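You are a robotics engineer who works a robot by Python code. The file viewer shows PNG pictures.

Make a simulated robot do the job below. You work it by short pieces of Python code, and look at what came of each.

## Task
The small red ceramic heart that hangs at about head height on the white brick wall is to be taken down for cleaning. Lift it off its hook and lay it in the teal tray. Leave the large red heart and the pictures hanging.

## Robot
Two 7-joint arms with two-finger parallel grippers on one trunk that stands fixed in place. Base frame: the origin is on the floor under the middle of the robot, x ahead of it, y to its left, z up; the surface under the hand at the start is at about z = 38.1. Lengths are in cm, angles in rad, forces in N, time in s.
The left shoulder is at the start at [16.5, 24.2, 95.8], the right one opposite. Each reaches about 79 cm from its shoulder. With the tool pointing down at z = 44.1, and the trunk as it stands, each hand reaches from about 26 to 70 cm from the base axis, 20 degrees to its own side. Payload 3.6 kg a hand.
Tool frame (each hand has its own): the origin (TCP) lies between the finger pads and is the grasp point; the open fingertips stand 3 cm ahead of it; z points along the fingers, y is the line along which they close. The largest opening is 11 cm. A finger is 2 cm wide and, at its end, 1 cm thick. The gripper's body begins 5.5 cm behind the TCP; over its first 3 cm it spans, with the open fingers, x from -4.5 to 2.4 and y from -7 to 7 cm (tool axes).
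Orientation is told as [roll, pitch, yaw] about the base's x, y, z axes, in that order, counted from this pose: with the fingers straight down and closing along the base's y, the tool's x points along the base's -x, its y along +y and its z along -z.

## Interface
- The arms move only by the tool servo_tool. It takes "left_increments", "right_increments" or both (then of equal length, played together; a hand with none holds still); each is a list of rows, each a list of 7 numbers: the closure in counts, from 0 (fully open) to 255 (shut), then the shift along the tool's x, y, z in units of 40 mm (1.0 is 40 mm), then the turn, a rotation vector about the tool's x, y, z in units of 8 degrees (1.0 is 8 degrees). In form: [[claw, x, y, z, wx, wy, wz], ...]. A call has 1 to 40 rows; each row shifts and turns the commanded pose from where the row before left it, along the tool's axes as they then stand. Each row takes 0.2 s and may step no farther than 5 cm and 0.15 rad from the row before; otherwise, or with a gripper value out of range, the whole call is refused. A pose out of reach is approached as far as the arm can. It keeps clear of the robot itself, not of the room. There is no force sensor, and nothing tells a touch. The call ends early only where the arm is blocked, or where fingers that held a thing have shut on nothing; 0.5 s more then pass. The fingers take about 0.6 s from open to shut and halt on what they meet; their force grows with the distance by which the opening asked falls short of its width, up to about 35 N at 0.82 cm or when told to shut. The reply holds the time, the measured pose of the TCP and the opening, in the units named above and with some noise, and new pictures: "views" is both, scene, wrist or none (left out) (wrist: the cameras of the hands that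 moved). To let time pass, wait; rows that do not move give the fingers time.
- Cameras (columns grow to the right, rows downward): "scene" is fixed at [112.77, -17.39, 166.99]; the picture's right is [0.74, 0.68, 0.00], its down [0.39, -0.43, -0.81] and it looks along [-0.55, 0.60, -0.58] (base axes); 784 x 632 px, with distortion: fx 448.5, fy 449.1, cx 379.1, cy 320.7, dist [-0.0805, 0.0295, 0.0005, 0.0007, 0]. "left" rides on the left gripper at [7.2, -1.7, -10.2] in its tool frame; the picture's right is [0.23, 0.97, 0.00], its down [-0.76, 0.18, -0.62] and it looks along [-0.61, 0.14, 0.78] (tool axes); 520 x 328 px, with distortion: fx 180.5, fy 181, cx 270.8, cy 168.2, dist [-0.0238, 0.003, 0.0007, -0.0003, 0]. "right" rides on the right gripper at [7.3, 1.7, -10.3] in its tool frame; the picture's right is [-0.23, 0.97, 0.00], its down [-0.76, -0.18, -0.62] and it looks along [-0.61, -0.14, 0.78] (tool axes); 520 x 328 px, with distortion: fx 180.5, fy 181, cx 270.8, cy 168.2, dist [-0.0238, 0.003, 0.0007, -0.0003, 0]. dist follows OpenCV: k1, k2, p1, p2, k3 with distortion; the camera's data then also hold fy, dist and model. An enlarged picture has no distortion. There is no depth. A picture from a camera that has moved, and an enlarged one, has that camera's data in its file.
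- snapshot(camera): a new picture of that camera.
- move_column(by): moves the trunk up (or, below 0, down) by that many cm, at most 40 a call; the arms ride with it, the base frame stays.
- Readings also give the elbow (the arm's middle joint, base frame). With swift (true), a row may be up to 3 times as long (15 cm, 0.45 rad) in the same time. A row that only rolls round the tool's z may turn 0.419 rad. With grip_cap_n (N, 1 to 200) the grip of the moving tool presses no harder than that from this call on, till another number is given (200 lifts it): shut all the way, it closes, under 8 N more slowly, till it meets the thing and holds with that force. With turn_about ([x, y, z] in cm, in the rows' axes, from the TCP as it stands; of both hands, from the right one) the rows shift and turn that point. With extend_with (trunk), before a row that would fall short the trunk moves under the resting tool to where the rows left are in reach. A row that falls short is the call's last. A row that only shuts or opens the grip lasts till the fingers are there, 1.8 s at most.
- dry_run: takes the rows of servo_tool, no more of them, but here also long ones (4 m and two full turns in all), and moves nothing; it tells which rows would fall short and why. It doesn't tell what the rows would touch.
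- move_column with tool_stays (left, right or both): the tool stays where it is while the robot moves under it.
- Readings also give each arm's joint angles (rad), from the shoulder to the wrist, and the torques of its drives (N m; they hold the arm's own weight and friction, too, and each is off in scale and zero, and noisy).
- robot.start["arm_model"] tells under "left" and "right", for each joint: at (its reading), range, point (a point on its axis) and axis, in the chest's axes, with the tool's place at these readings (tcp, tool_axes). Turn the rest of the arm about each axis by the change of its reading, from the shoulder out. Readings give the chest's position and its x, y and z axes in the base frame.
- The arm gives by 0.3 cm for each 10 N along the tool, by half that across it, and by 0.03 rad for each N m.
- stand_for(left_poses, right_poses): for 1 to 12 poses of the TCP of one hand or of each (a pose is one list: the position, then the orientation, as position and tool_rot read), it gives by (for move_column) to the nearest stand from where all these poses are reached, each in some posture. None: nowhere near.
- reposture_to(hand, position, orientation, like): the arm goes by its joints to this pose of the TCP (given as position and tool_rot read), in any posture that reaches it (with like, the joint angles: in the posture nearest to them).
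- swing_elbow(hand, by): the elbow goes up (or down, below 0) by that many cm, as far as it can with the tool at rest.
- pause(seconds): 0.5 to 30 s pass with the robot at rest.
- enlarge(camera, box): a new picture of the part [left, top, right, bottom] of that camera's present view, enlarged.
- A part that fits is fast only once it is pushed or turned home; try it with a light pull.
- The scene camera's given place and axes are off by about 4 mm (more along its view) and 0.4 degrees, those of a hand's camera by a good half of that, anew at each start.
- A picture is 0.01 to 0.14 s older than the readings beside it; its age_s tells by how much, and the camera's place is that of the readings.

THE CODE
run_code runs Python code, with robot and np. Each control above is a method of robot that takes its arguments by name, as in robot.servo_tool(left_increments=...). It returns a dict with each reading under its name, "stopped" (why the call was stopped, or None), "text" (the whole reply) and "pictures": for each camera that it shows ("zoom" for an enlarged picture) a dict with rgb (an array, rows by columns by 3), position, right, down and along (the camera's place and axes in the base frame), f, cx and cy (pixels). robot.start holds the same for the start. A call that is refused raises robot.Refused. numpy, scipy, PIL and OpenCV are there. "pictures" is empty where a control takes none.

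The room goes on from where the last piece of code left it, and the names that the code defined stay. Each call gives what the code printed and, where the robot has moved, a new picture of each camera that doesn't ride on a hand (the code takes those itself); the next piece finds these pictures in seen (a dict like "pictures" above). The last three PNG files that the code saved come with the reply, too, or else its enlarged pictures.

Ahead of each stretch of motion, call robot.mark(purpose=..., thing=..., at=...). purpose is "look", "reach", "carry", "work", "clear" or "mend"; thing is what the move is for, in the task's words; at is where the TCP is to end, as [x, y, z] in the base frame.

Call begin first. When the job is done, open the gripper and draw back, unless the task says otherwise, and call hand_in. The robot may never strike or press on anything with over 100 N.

Request:
begin()

```text
The code runs in /workdir/runs/start0.
time: 0.0
left_position: [37.18, 43.33, 74.84]
left_tool_rot: [0.0, -0.001, 0.001]
left_finger_gap: 11.01
left_joint angles: [1.477, -0.304, 1.262, 2.367, 0.705, 2.683, 0.084]
left_joint torques: [14.67, 1.2, -4.66, 2.17, 0.0, -0.03, -0.04]
left_elbow: [43.41, 17.61, 81.69]
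right_position: [49.07, 4.68, 67.24]
right_tool_rot: [0.0, 0.0, 0.0]
right_finger_gap: 11.02
right_joint angles: [1.983, 0.042, -1.904, 1.665, -2.037, 1.471, -1.936]
right_joint torques: [14.75, 0.97, 7.64, 2.62, 0.23, -0.12, -0.02]
right_elbow: [47.88, -22.71, 94.36]
trunk travel left (down, up): [-7.9, 68.4]
chest position: [14.61, 0.08, 97.68]
chest axes: [[0.9133, 0.0001, -0.4073], [-0.0002, 1.0, -0.0001], [0.4073, 0.0002, 0.9133]]
at 0 s; pictures: scene
```

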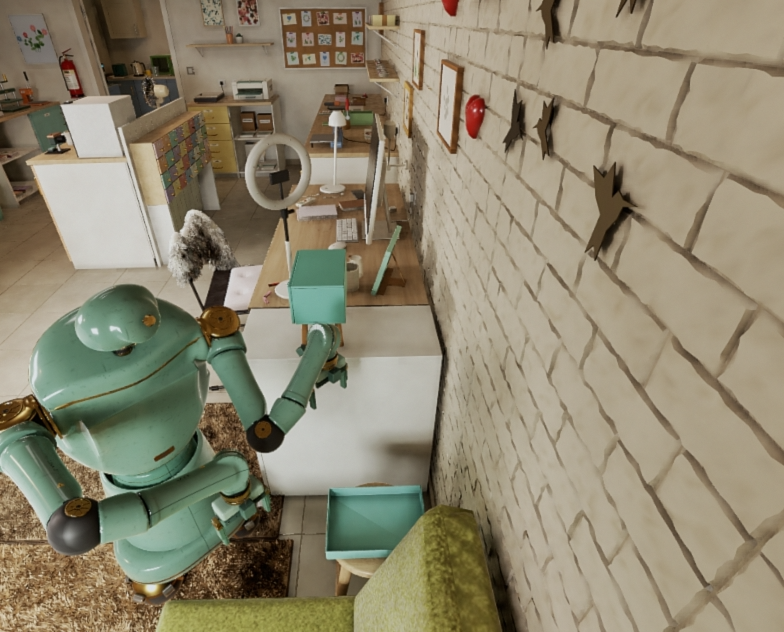

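```python
from PIL import Image
import json
print(robot.start.keys())
print(robot.start['arm_model'])
print({k:v for k,v in robot.start['pictures']['scene'].items() if k!='rgb'})
def save(p,name,scale=1):
    im=Image.fromarray(p['rgb'])
    if scale!=1: im=im.resize((int(im.width*scale),int(im.height*scale)),Image.LANCZOS)
    im.save(name)
z1=robot.enlarge(camera='scene',box=[420,60,540,160])
save(z1['pictures']['zoom'],'z1.png')
print({k:v for k,v in z1['pictures']['zoom'].items() if k!='rgb'})
l=robot.snapshot(camera='left'); r=robot.snapshot(camera='right')
save(l['pictures']['left'],'l.png',2); save(r['pictures']['right'],'r.png',2)
print({k:v for k,v in l['pictures']['left'].items() if k!='rgb'})
```

```text
dict_keys(['stopped', 'text', 'time', 'left_position', 'left_tool_rot', 'left_finger_gap', 'left_joint angles', 'left_joint torques', 'left_elbow', 'right_position', 'right_tool_rot', 'right_finger_gap', 'right_joint angles', 'right_joint torques', 'right_elbow', 'trunk travel left (down, up)', 'chest position', 'chest axes', 'pictures', 'arm_model'])
{'left': {'at': [1.47568, -0.30421, 1.26187, 2.36649, 0.70546, 2.6817, 0.08395], 'range': [[-1.15192, 2.96706], [-0.40143, 2.56563], [-2.56563, 2.56563], [0.03491, 2.51327], [-2.86234, 2.86234], [-2.86234, 2.86234], [-3.00197, 3.00197]], 'point': [[2.36, 17.36, -1.0], [2.36, 24.16, -1.0], [11.25, 21.36, -1.84], [32.91, 17.47, -3.0], [31.26, 26.58, -0.24], [22.26, 43.23, 4.8], [24.5, 43.23, -0.22]], 'axis': [[0.0, -1.0, -0.0001], [0.0942, -0.0001, 0.9956], [-0.9499, 0.2995, 0.0899], [-0.001, -0.2902, 0.957], [0.4597, -0.85, -0.2573], [-0.2693, -0.8633, 0.4268], [-0.4078, -0.0008, 0.9131]], 'slides': [False, False, False, False, False, False, False], 'tcp': [30.01, 43.24, -12.54], 'tool_axes': [[-0.9131, -0.0008,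 -0.4078], [-0.0011, 1.0, 0.0003], [0.4078, 0.0008, -0.9131]]}, 'right': {'at': [1.98234, 0.04154, -1.90346, 1.66452, -2.0361, 1.47201, -1.93487], 'range': [[-1.15192, 2.96706], [-0.40143, 2.56563], [-2.56563, 2.56563], [0.03491, 2.51327], [-2.86234, 2.86234], [-2.86234, 2.86234], [-3.00197, 3.00197]], 'point': [[2.36, -17.38, -1.0], [2.36, -24.18, -1.0], [10.93, -24.57, 2.74], [31.41, -22.72, 10.66], [34.85, -13.89, 8.8], [36.43, 4.6, 2.54], [38.67, 4.6, -2.48]], 'axis': [[0.0, -1.0, -0.0001], [0.4007, 0.0001, -0.9162], [0.9154, -0.0416, 0.4004], [-0.3663, 0.3261, 0.8715], [0.0803, 0.9442, -0.3195], [-0.5349, 0.3091, -0.7863], [0.4072, -0.0005, -0.9133]], 'slides': [False, False, False, False, False, False, False], 'tcp': [44.16, 4.6, -14.81], 'tool_axes': [[-0.9133, 0.0012, -0.4072], [0.0013, 1.0, 0.0], [0.4072, -0.0005, -0.9133]]}}
{'position': array([112.77, -17.39, 166.99]), 'right': array([0.737 , 0.6759, 0.    ]), 'down': array([ 0.3916, -0.427 , -0.815 ]), 'along': array([-0.5509,  0.6007, -0.5794]), 'f': 448.5, 'cx': 379.1, 'cy': 320.7, 'fy': 449.1, 'dist': array([-0.0805,  0.0295,  0.0005,  0.0007,  0.    ]), 'model': 'radial', 'age_s': 0.139}
{'position': array([112.77, -17.39, 166.99]), 'right': array([0.737 , 0.6759, 0.    ]), 'down': array([ 0.3916, -0.427 , -0.815 ]), 'along': array([-0.5509,  0.6007, -0.5794]), 'f': 2664.6, 'cx': -224.5, 'cy': 1600.0, 'age_s': 0.139}
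{'position': array([29.87, 41.53, 85.34]), 'right': array([-2.279e-01,  9.737e-01, -7.000e-04]), 'down': array([0.762 , 0.1788, 0.6224]), 'along': array([ 0.6062,  0.1413, -0.7827]), 'f': 180.5, 'cx': 270.8, 'cy': 168.2, 'fy': 181.0, 'dist': array([-0.0238,  0.003 ,  0.0007, -0.0003,  0.    ]), 'model': 'radial', 'age_s': 0.134}
at 0 s; pictures: z1.png, l.png, r.png
```

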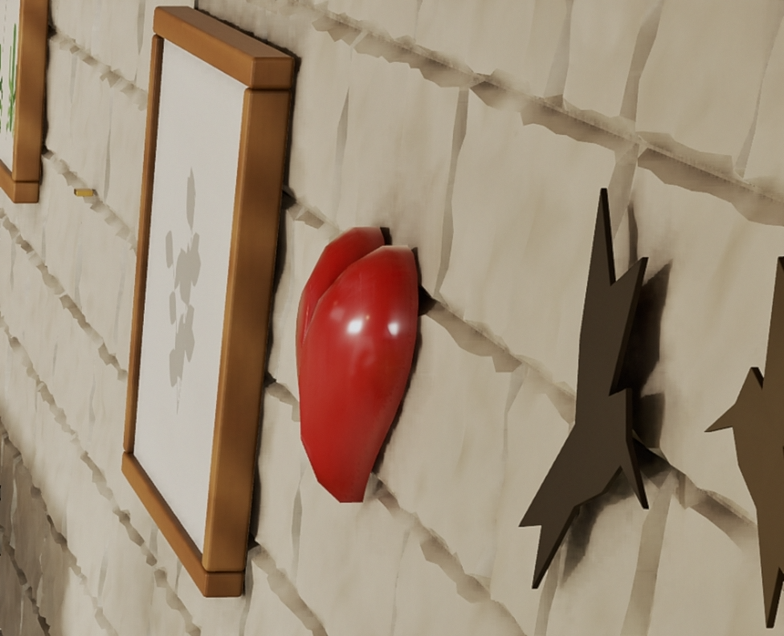

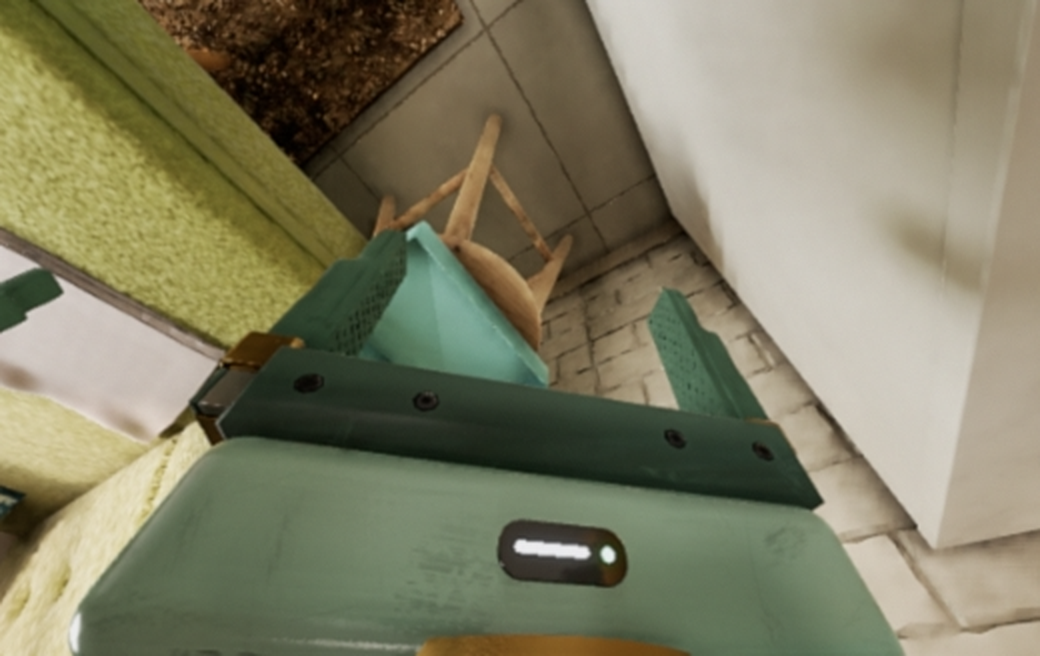

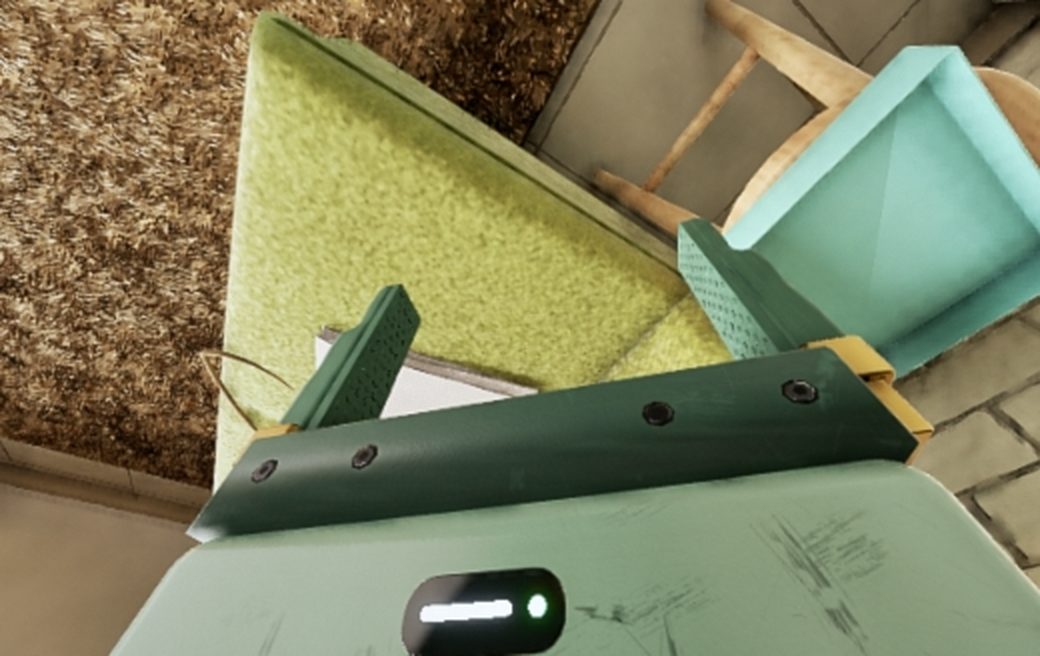

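```python
import cv2
from scipy.spatial.transform import Rotation as Rot
np.set_printoptions(precision=3,suppress=True)
def ray(p,u,v):
    f=p['f'];fy=p.get('fy',f)
    if 'dist' in p and p['dist'] is not None:
        K=np.array([[f,0,p['cx']],[0,fy,p['cy']],[0,0,1.]])
        x,y=cv2.undistortPoints(np.array([[[u,v]]],float),K,np.array(p['dist'],float))[0,0]
    else: x=(u-p['cx'])/f;y=(v-p['cy'])/fy
    d=x*np.array(p['right'])+y*np.array(p['down'])+np.array(p['along'])
    return np.array(p['position'],float),d/np.linalg.norm(d)
def proj(p,P):
    q=np.array(P,float)-p['position']
    c=np.array([q@p['right'],q@p['down'],q@p['along']])
    f=p['f'];fy=p.get('fy',f)
    K=np.array([[f,0,p['cx']],[0,fy,p['cy']],[0,0,1.]])
    return cv2.projectPoints(c[None],np.zeros(3),np.zeros(3),K,np.array(p.get('dist',np.zeros(5)),float))[0][0,0]
def hit(p,u,v,n,d0):
    o,d=ray(p,u,v);n=np.array(n,float);return o+d*(d0-o@n)/(d@n)
def hz(p,u,v,z): return hit(p,u,v,[0,0,1],z)
def tri(*rs):
    A=np.zeros((3,3));b=np.zeros(3)
    for o,d in rs:
        M=np.eye(3)-np.outer(d,d);A+=M;b+=M@o
    P=np.linalg.solve(A,b)
    return P,[round(float(np.linalg.norm(np.cross(P-o,d))),2) for o,d in rs]
S0=robot.snapshot(camera='scene')['pictures']['scene'];L0=l['pictures']['left'];R0=r['pictures']['right'];Z1=z1['pictures']['zoom']
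save(S0,'s.png',2)
Z2=robot.enlarge(camera='scene',box=[300,450,480,600])['pictures']['zoom'];save(Z2,'z2.png')
Z3=robot.enlarge(camera='scene',box=[380,0,640,210])['pictures']['zoom'];save(Z3,'z3.png')
```

```text
at 0 s; pictures: s.png, z2.png, z3.png
```

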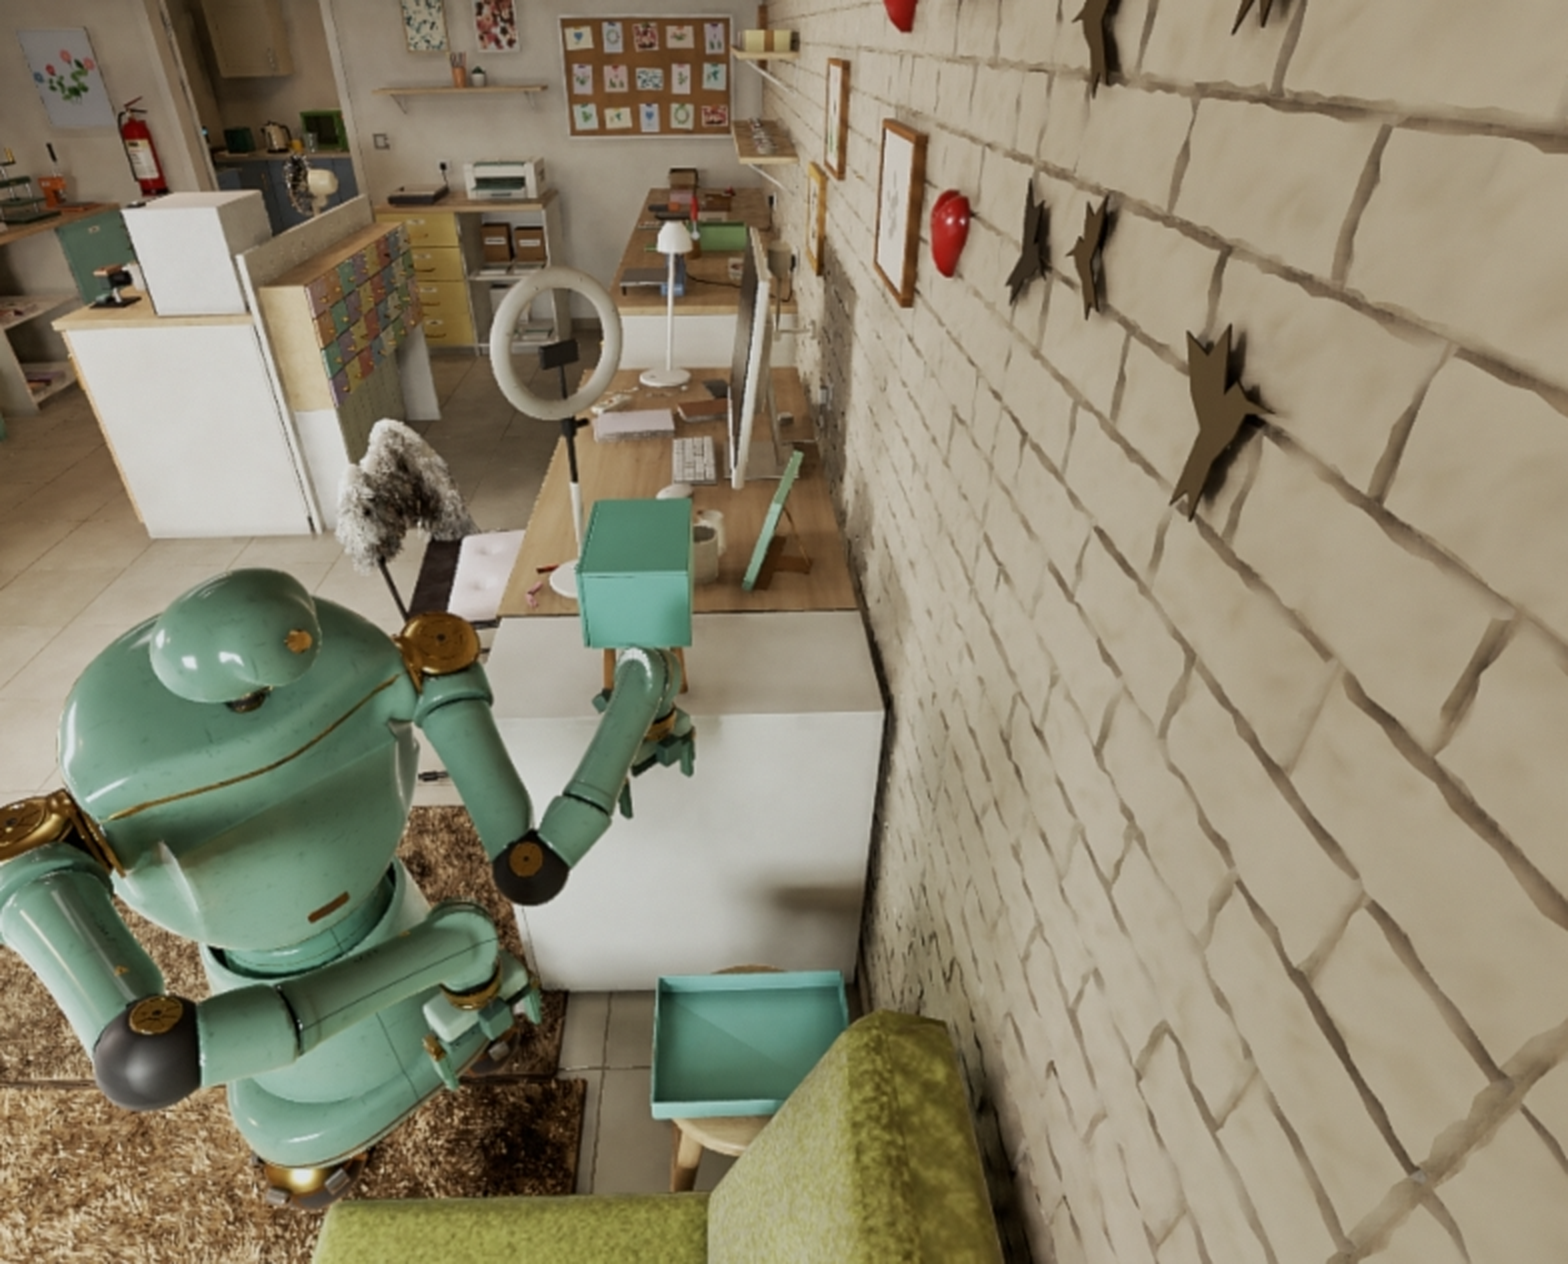

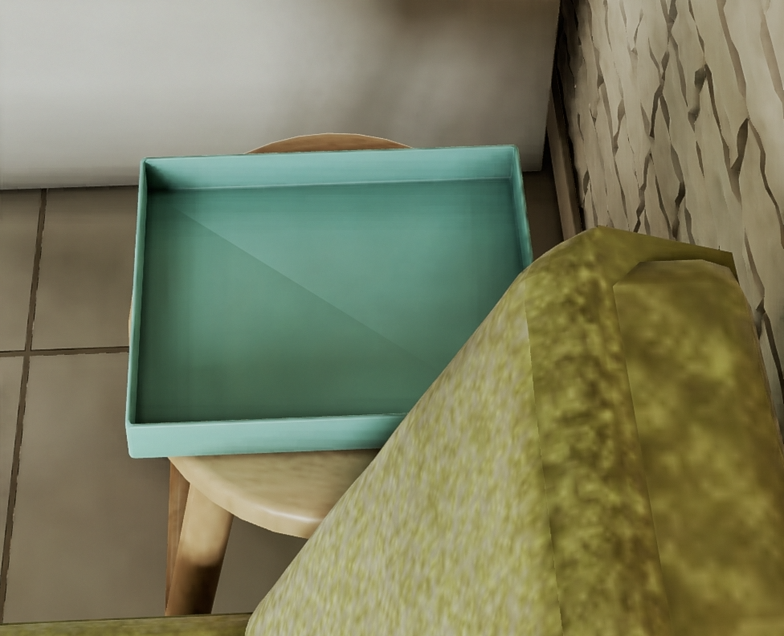

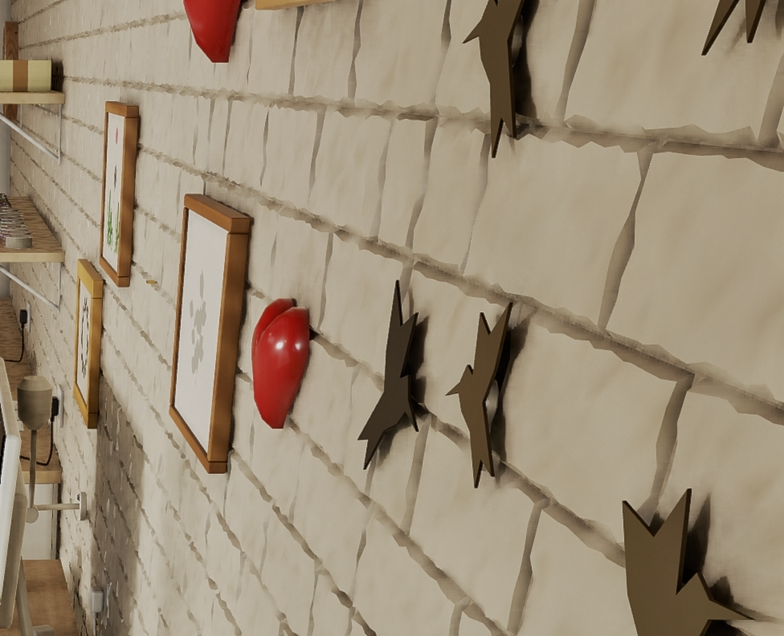

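```python
# tray far-left top corner : Z2 (145,158); L0 (423,221)/2 ; R0 (958,46)/2
print('tray FL',tri(ray(Z2,145,158),ray(L0,423/2,221/2),ray(R0,958/2,46/2)))
print('tray FR',tri(ray(Z2,516,145),ray(L0,549/2,368/2)))
for u,v in [(145,158),(516,145),(126,425)]:
    print([hz(Z2,u,v,z) for z in (48,50,52)])
print('floor')
for u,v in [(0,189),(138,185),(541,171),(44,189),(4,620),(0,352),(128,349),(549,150),(563,240)]:
    print(u,v,hz(Z2,u,v,0))
for u,v in [(672,214),(686,231),(553,302),(585,0),(486,30),(590,212)]:
    print('L',u,v,hz(L0,u/2,v/2,0))
print('cab top corner',tri(ray(S0,884/2,711/2),ray(L0,935/2,547/2)))
```

```text
tray FL (array([47.003, 32.326, 47.522]), [0.61, 0.27, 0.63])
tray FR (array([66.364, 51.603, 45.882]), [0.5, 0.5])
[array([47.63, 31.51, 48.  ]), array([48.725, 30.688, 50.   ]), array([49.82 , 29.867, 52.   ])]
[array([67.207, 50.948, 48.   ]), array([67.973, 49.799, 50.   ]), array([68.739, 48.651, 52.   ])]
[array([61.309, 17.4  , 48.   ]), array([62.174, 16.816, 50.   ]), array([63.039, 16.231, 52.   ])]
floor
0 189 [13.073 38.788 -0.   ]
138 185 [23.143 48.642  0.   ]
541 171 [52.62  77.857 -0.   ]
44 189 [16.392 41.832  0.   ]
4 620 [45.198 13.564  0.   ]
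0 352 [26.621 27.971  0.   ]
128 349 [35.331 36.355  0.   ]
549 150 [51.733 80.376  0.   ]
563 240 [58.957 73.199  0.   ]
L 672 214 [52.506 78.8    0.   ]
L 686 231 [55.594 84.04   0.   ]
L 553 302 [83.245 57.248  0.   ]
L 585 0 [20.836 47.203  0.   ]
L 486 30 [28.895 30.838  0.   ]
L 590 212 [56.613 59.554  0.   ]
cab top corner (array([52.265, 78.726, 73.877]), [0.1, 0.1])
at 0 s; pictures: none, as the robot has not moved
```

```python
a=np.radians(44.65);n=np.array([np.cos(a),np.sin(a),0]);t=np.array([-np.sin(a),np.cos(a),0]);up=np.array([0,0,1.])
W=np.array([n,t,up])
def w(P): return W@np.array(P,float)
def b(q): return W.T@np.array(q,float)
print('cam',w(S0['position']))
for D in (93,95,97):
    print(D)
    for nm,u,v in [('tip',362,501),('near lobe top back',415,248),('far lobe top back',381,228),('frame top near back',295,57),('frame bot near back',244,595),('bird top',604,189),('bird bot',535,588)]:
        print('  ',nm,w(hit(Z1,u,v,n,D)))
    print('   big',w(hit(Z3,229,62,n,D)))
print(w([47,32.3,47.5]),w([66.4,51.6,46]),w([61,17.6,47]))
print(w(robot.start['left_position']),w(robot.start['right_position']),w([16.5,24.2,95.8]))
Z4=robot.enlarge(camera='scene',box=[400,270,480,380])['pictures']['zoom'];save(Z4,'z4.png')
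Z5=robot.enlarge(camera='left',box=[260,80,400,200])['pictures']['zoom'];save(Z5,'z5.png')
Z6=robot.enlarge(camera='scene',box=[260,230,400,420])['pictures']['zoom'];save(Z6,'z6.png')
```

```text
cam [ 68.005 -91.623 166.99 ]
93
   tip [ 93.      9.215 143.52 ]
   near lobe top back [ 93.      6.174 152.234]
   far lobe top back [ 93.     11.21  152.112]
   frame top near back [ 93.     28.613 155.682]
   frame bot near back [ 93.     28.227 135.227]
   bird top [ 93.    -12.91  156.503]
   bird bot [ 93.    -12.454 146.122]
   big [ 93.     44.734 166.224]
95
   tip [ 95.     17.283 141.642]
   near lobe top back [ 95.     13.999 151.054]
   far lobe top back [ 95.     19.438 150.921]
   frame top near back [ 95.     38.234 154.777]
   frame bot near back [ 95.     37.817 132.685]
   bird top [ 95.     -6.612 155.664]
   bird bot [ 95.     -6.12  144.452]
   big [ 95.     55.645 166.163]
97
   tip [ 97.     25.352 139.764]
   near lobe top back [ 97.     21.824 149.873]
   far lobe top back [ 97.     27.666 149.731]
   frame top near back [ 97.     47.854 153.872]
   frame bot near back [ 97.     47.406 130.144]
   bird top [ 97.     -0.313 154.825]
   bird bot [ 97.      0.215 142.783]
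   big [ 97.     66.556 166.102]
[ 56.136 -10.052  47.5  ] [83.501 -9.955 46.   ] [ 55.765 -30.348  47.   ]
[56.902  4.696 74.84 ] [ 38.198 -31.156  67.24 ] [28.745  5.62  95.8  ]
at 0 s; pictures: z4.png, z5.png, z6.png
```

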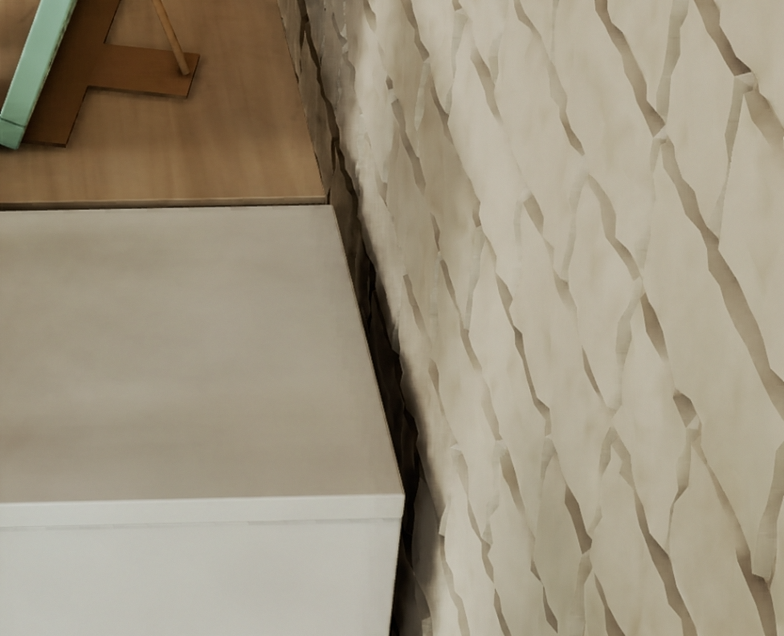

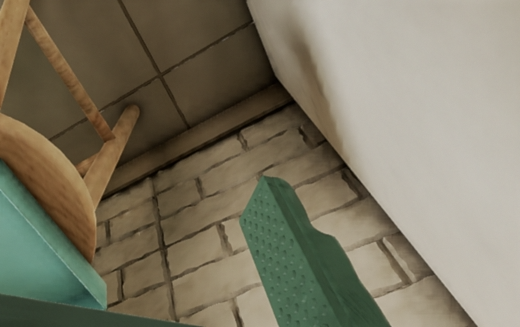

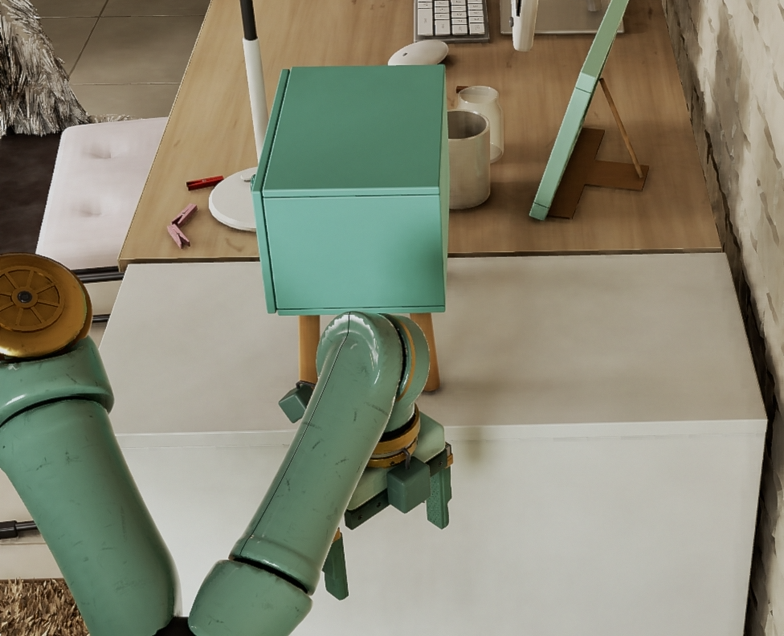

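```python
R0m=np.array([[-1,0,0],[0,1,0],[0,0,-1.]])
def rpy2R(r): return Rot.from_euler('xyz',r).as_matrix()@R0m
def R2rpy(R): return Rot.from_matrix(R@R0m.T).as_euler('xyz')
def pose(P,R): return [float(x) for x in list(P)+list(R2rpy(R))]
Rg=np.column_stack([-up,t,n]);print(np.linalg.det(Rg),R2rpy(Rg))
Rdown=np.column_stack([-n,t,-up])
for nm,ps in [('grasp',[pose(b([91,17,148]),Rg),pose(b([78,17,148]),Rg),pose(b([91,17,151]),Rg)]),('tray',[pose(b([70,-20,46]),Rdown),pose(b([70,-20,60]),Rdown)])]:
    print(nm,robot.stand_for(left_poses=ps)['text'])
def rows_between(P0,Ra,P1,Rb,claw,N):
    rv=Rot.from_matrix(Ra.T@Rb).as_rotvec();out=[];R=Ra.copy()
    for i in range(N):
        d=R.T@(P1-P0)/N
        out.append([claw]+list(d/4)+list(np.degrees(rv/N)/8));R=R@Rot.from_rotvec(rv/N).as_matrix()
    return [[float(x) for x in r] for r in out]
P0=np.array(robot.start['left_position']);Ra=rpy2R(robot.start['left_tool_rot'])
d=robot.dry_run(left_increments=rows_between(P0,Ra,b([91,17,148]),Rg,0,20));print(d['text'])
```

```text
solution.py:74: UserWarning: Gimbal lock detected. Setting third angle to zero since it is not possible to uniquely determine all angles.
1.0 [ 0.779 -1.571  0.   ]
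code5:8: UserWarning: Gimbal lock detected. Setting third angle to zero since it is not possible to uniquely determine all angles.
  for nm,ps in [('grasp',[pose(b([91,17,148]),Rg),pose(b([78,17,148]),Rg),pose(b([91,17,151]),Rg)]),('tray',[pose(b([70,-20,46]),Rdown),pose(b([70,-20,60]),Rdown)])]:
grasp by: 50.0
tray by: None
left hand would fall short: row 17, 18, 19, 20 (row 17: joint 1 at its end (1 is at the shoulder); short by 0.9 cm and 0.017 rad; the last pose is in reach with the trunk moved by 30.0 cm; with extend_with the robot looks for a place from which the rows are in reach)
at 0 s; pictures: scene
```

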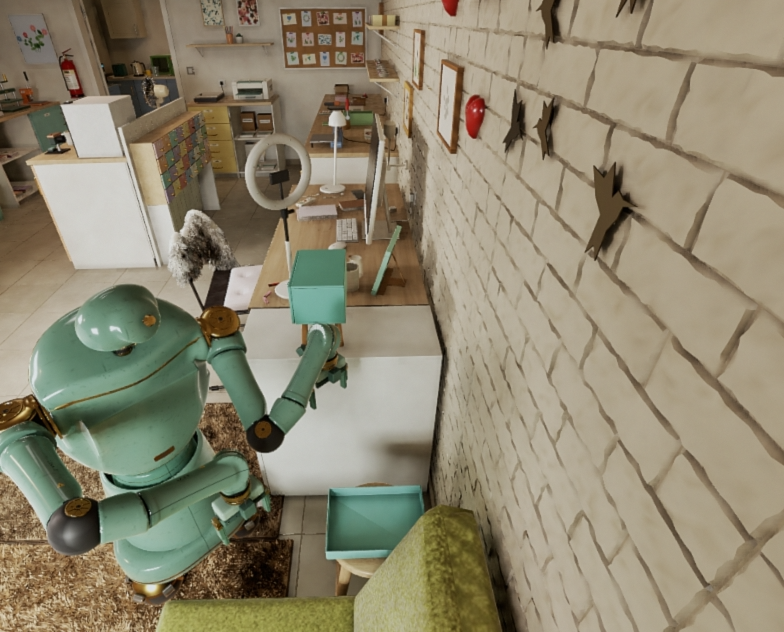

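```python
import warnings;warnings.filterwarnings('ignore')
def Rz(d): return Rot.from_euler('z',d,degrees=True).as_matrix()
def Rt(d): return Rot.from_rotvec(t*np.radians(d)).as_matrix()
for nn in (63,66,69):
  for yaw in (0,-20,-45,90,180):
    print(nn,yaw,[robot.stand_for(left_poses=[pose(b([nn,-20,47]),Rz(yaw)@Rt(-tl)@Rdown)])['text'] for tl in (0,8)])
for zz in (145,148,151):
  print(zz,[robot.stand_for(left_poses=[pose(b([nn,17,zz]),Rg)])['text'] for nn in (70,75,80,85,91)])
```

```text
63 0 ['by: 0.0', 'by: 0.0']
63 -20 ['by: 0.0', 'by: 0.0']
63 -45 ['by: 0.0', 'by: 0.0']
63 90 ['by: 0.0', 'by: 0.0']
63 180 ['by: 0.0', 'by: 0.0']
66 0 ['by: 0.0', 'by: 0.0']
66 -20 ['by: 0.0', 'by: 0.0']
66 -45 ['by: 0.0', 'by: 0.0']
66 90 ['by: 0.0', 'by: 0.0']
66 180 ['by: 0.0', 'by: 0.0']
69 0 ['by: 0.0', 'by: 0.0']
69 -20 ['by: 0.0', 'by: 0.0']
69 -45 ['by: 0.0', 'by: 0.0']
69 90 ['by: 0.0', 'by: None']
69 180 ['by: 0.0', 'by: None']
145 ['by: 10.0', 'by: 20.0', 'by: 20.0', 'by: 40.0', 'by: 40.0']
148 ['by: 20.0', 'by: 20.0', 'by: 30.0', 'by: 40.0', 'by: 50.0']
151 ['by: 20.0', 'by: 20.0', 'by: 30.0', 'by: 50.0', 'by: 50.0']
at 0 s; pictures: scene
```

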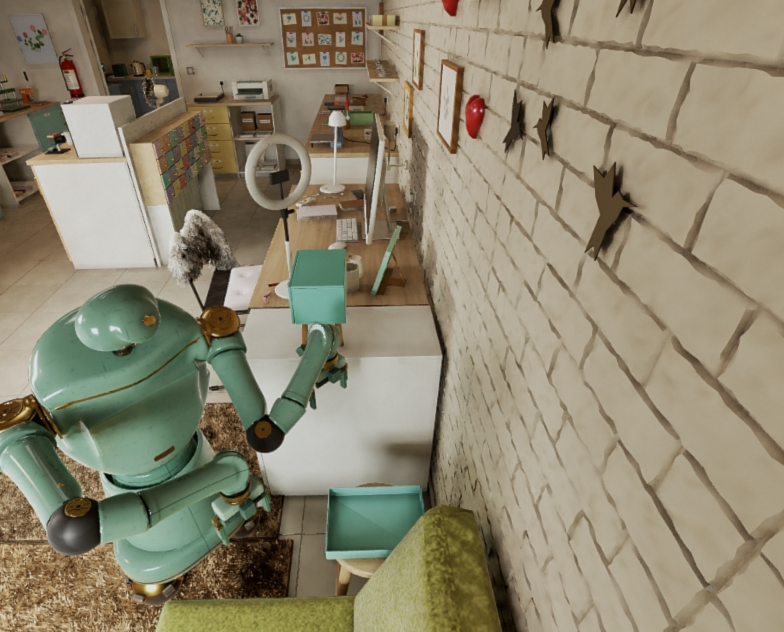

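```python
robot.mark(purpose='reach',thing='small red ceramic heart',at=[float(x) for x in b([76,17,148])])
r1=robot.move_column(by=40);print(r1['text'])
if r1['stopped'] is None:
    r1=robot.move_column(by=10);print(r1['text'])
L1=robot.snapshot(camera='left')['pictures']['left'];save(L1,'l.png',2)
R1=robot.snapshot(camera='right')['pictures']['right'];save(R1,'r.png',2)
```

```text
time: 5.5
left_position: [36.94, 43.27, 114.85]
left_tool_rot: [0.004, -0.003, 0.001]
left_finger_gap: 11.01
left_joint angles: [1.052, -0.3, 1.075, 1.941, 0.852, 2.697, 0.59]
left_joint torques: [18.76, 0.63, -5.16, 3.33, -0.11, -0.04, -0.06]
left_elbow: [29.91, 17.46, 121.31]
right_position: [49.07, 4.51, 107.11]
right_tool_rot: [0.004, 0.0, -0.002]
right_finger_gap: 11.02
right_joint angles: [1.625, -0.12, -2.061, 1.026, -1.672, 1.374, -2.447]
right_joint torques: [18.03, 0.51, 6.21, 0.74, 0.24, -0.07, -0.01]
right_elbow: [33.92, -17.93, 135.81]
trunk travel left (down, up): [-47.9, 28.4]
chest position: [1.29, -0.06, 137.55]
chest axes: [[0.9994, 0.0, -0.0356], [0.0, 1.0, -0.0002], [0.0356, 0.0002, 0.9994]]
time: 7.3
left_position: [37.03, 43.29, 124.98]
left_tool_rot: [0.004, -0.003, 0.001]
left_finger_gap: 11.01
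left_joint angles: [1.042, -0.298, 1.082, 1.902, 0.892, 2.651, 0.656]
left_joint torques: [18.9, 0.6, -5.14, 3.41, -0.09, -0.08, -0.07]
left_elbow: [29.2, 17.19, 132.06]
right_position: [49.14, 4.77, 117.08]
right_tool_rot: [0.004, 0.0, 0.0]
right_finger_gap: 11.02
right_joint angles: [1.593, -0.145, -2.08, 0.96, -1.637, 1.374, -2.496]
right_joint torques: [18.07, 1.21, 6.07, 1.0, 0.24, -0.04, 0.0]
right_elbow: [32.91, -17.13, 145.48]
trunk travel left (down, up): [-57.9, 18.4]
chest position: [0.44, 0.08, 147.7]
chest axes: [[0.9999, 0.0, -0.0105], [0.0, 1.0, -0.0002], [0.0105, 0.0002, 0.9999]]
at 7 s; pictures: scene, l.png, r.png
```

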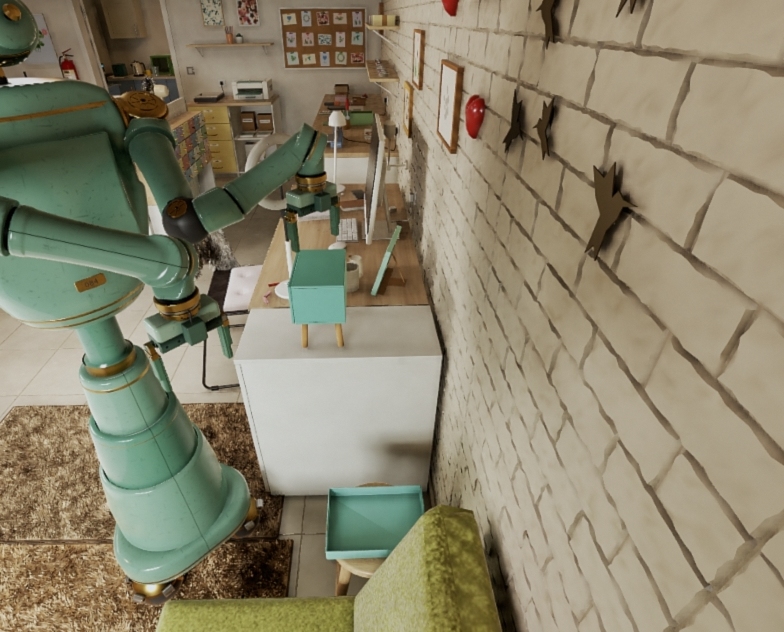

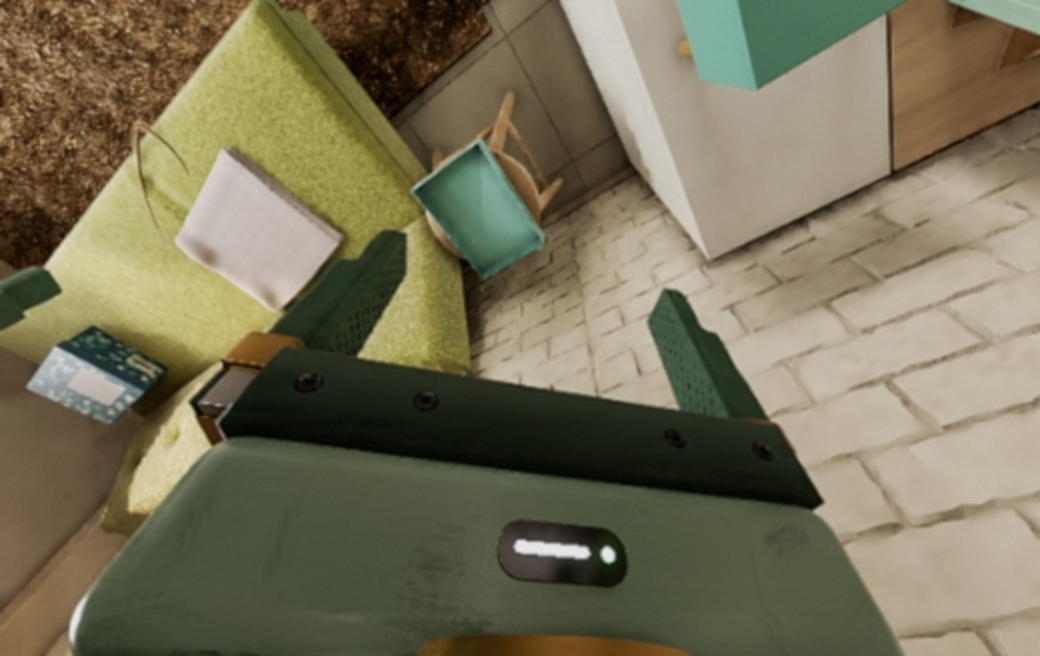

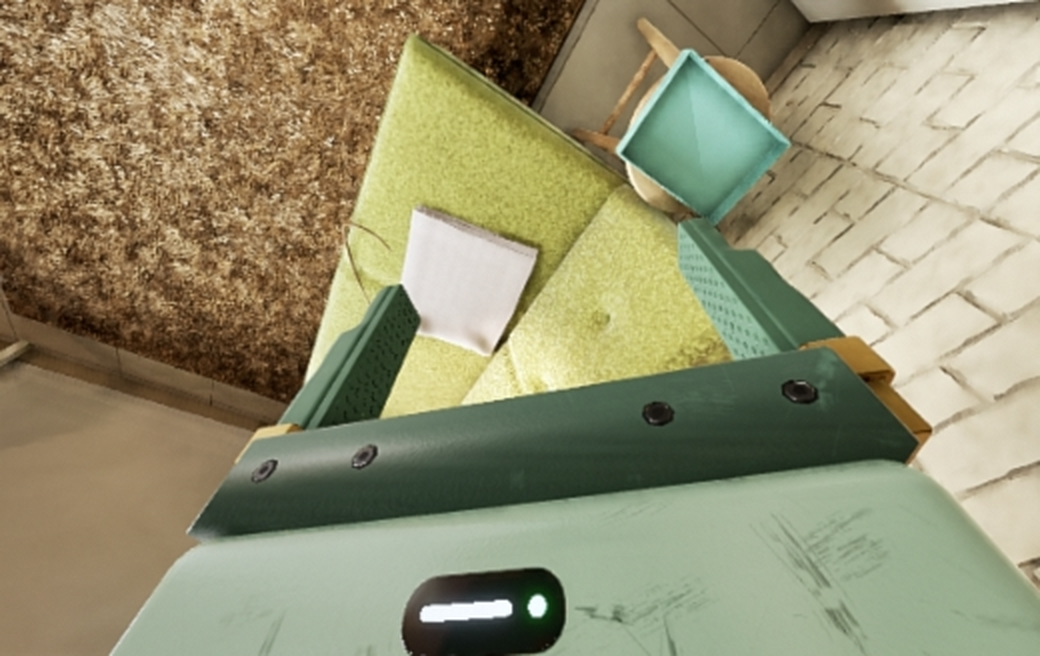

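```python
for nm,rs in [('FL',[ray(Z2,145,158),ray(L0,423/2,221/2),ray(R0,958/2,46/2),ray(L1,480/2,139/2),ray(R1,688/2,49/2)]),
 ('FR',[ray(Z2,516,145),ray(L0,549/2,368/2),ray(L1,545/2,241/2),ray(R1,791/2,143/2)]),
 ('NL',[ray(Z2,126,425),ray(L1,412/2,190/2),ray(R1,616/2,152/2)]),
 ('NR',[ray(L1,483/2,279/2),ray(R1,714/2,225/2)]),
 ('cab',[ray(S0,884/2,711/2),ray(L0,935/2,547/2),ray(L1,708/2,259/2)])]:
    P,e=tri(*rs);print(nm,w(P),e)
cur=r1
def curpose(r): return np.array(r['left_position']),rpy2R(r['left_tool_rot'])
P0,Ra=curpose(cur)
rows=rows_between(P0,Ra,b([76,17,148]),Rg,0,14)
rows2=rows_between(b([76,17,148]),Rg,b([92,19,148]),Rg,0,6)+rows_between(b([92,19,148]),Rg,b([92,19,152]),Rg,0,2)
print(robot.dry_run(left_increments=rows+rows2)['text'])
```

```text
FL [ 56.158 -10.243  47.51 ] [0.45, 0.43, 0.75, 0.66, 0.63]
FR [ 83.959 -10.202  46.595] [0.22, 1.26, 0.92, 0.76]
NL [ 56.054 -30.5    47.578] [0.25, 0.9, 0.67]
NR [ 84.093 -30.299  48.405] [0.48, 0.48]
cab [92.718 19.326 73.917] [0.26, 0.07, 0.28]
every row is in reach
at 7 s; pictures: scene
```

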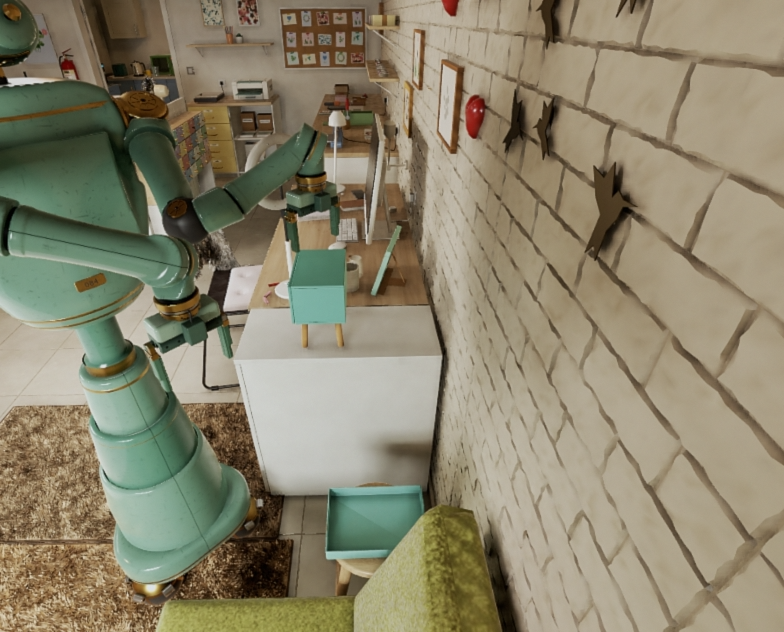

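```python
robot.mark(purpose='reach',thing='small red ceramic heart',at=[float(x) for x in b([76,17,148])])
cur=robot.servo_tool(left_increments=rows,views='none');print(cur['text'])
print(w(cur['left_position']),W@rpy2R(cur['left_tool_rot']))
L2=robot.snapshot(camera='left')['pictures']['left'];save(L2,'l.png',2)
```

```text
time: 11.1
left_position: [42.28, 65.53, 147.84]
left_tool_rot: [-0.725, -1.563, 1.505]
left_finger_gap: 11.01
left_joint angles: [1.124, -0.014, 1.173, 1.957, 2.803, 1.262, 1.813]
left_joint torques: [17.89, 2.63, -5.83, 3.17, 0.86, -0.24, -0.02]
left_elbow: [30.87, 26.52, 133.81]
right_position: [49.07, 4.61, 117.26]
right_tool_rot: [0.004, 0.0, -0.002]
right_finger_gap: 11.02
right_joint angles: [1.595, -0.145, -2.08, 0.962, -1.635, 1.375, -2.494]
right_joint torques: [17.7, 0.49, 5.73, 0.64, 0.21, -0.12, -0.03]
right_elbow: [33.06, -17.05, 145.43]
left joints allow a turn about the tool's z of: [6.283, -3.665]
trunk travel left (down, up): [-57.9, 18.4]
chest position: [0.41, 0.08, 147.69]
chest axes: [[0.9999, 0.0, -0.0102], [0.0, 1.0, -0.0002], [0.0102, 0.0002, 0.9999]]
[ 76.131  16.906 147.84 ] [[-0.006 -0.001  1.   ]
 [-0.005  1.     0.001]
 [-1.    -0.005 -0.006]]
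at 11 s; pictures: scene, l.png
```

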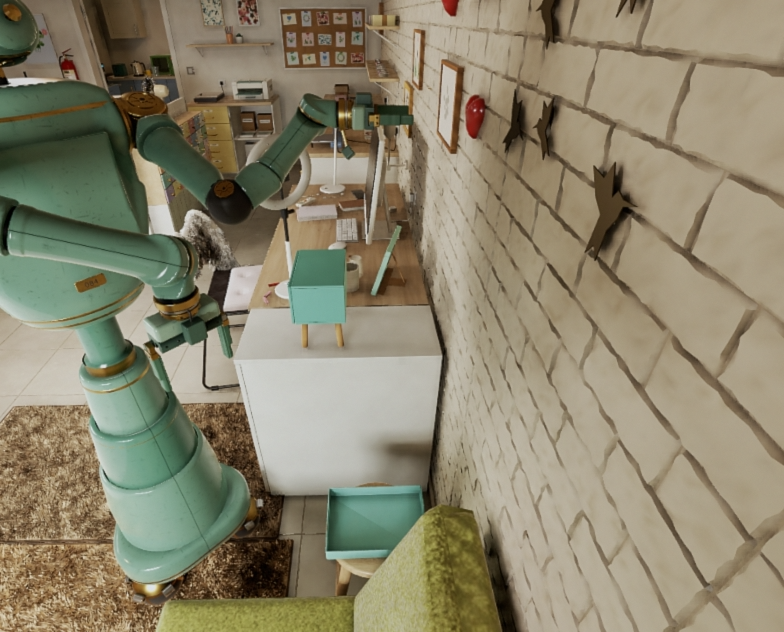

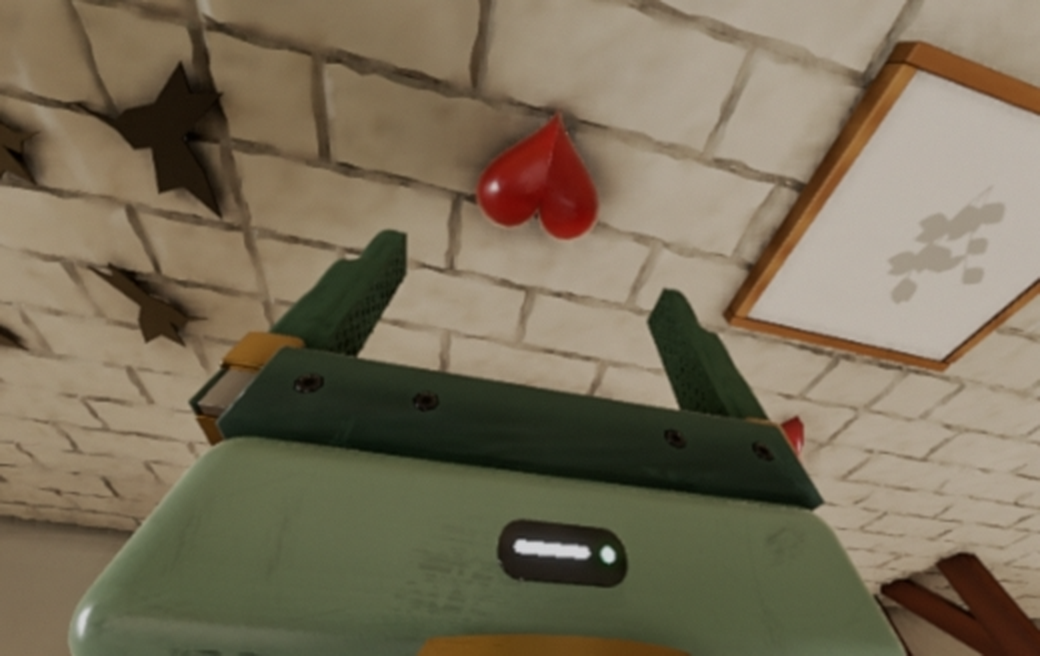

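```python
Z7=robot.enlarge(camera='left',box=[205,48,335,130])['pictures']['zoom'];save(Z7,'z7.png',2)
Z8=robot.enlarge(camera='scene',box=[360,70,500,170])['pictures']['zoom'];save(Z8,'z8.png',2)
Z9=robot.enlarge(camera='scene',box=[445,88,505,144])['pictures']['zoom'];save(Z9,'z9.png',1)
for nm,rs in [('tip',[ray(Z1,362,501),ray(L2,560/2,113/2)]),('frame bot back',[ray(Z1,244,595),ray(L2,897/2,43/2)]),('frame bot front',[ray(Z1,206,596),ray(L2,917/2,41/2)]),
  ('frame top front',[ray(Z1,254,58),ray(L2,729/2,323/2)]),('bird top',[ray(Z1,604,189),ray(L2,221/2,217/2)]),('bird bot',[ray(Z1,535,588),ray(L2,180/2,60/2)])]:
    P,e=tri(*rs);print(nm,w(P),e)
```

```text
tip [ 94.75   16.901 142.65 ] [0.9, 0.9]
frame bot back [ 94.748  36.752 133.79 ] [0.8, 0.8]
frame bot front [ 92.909  36.473 133.816] [0.78, 0.78]
frame top front [ 92.615  36.294 155.253] [0.4, 0.4]
bird top [ 94.436  -7.84  156.237] [0.43, 0.43]
bird bot [ 94.472  -7.67  145.499] [0.62, 0.62]
at 11 s; pictures: z7.png, z8.png, z9.png
```

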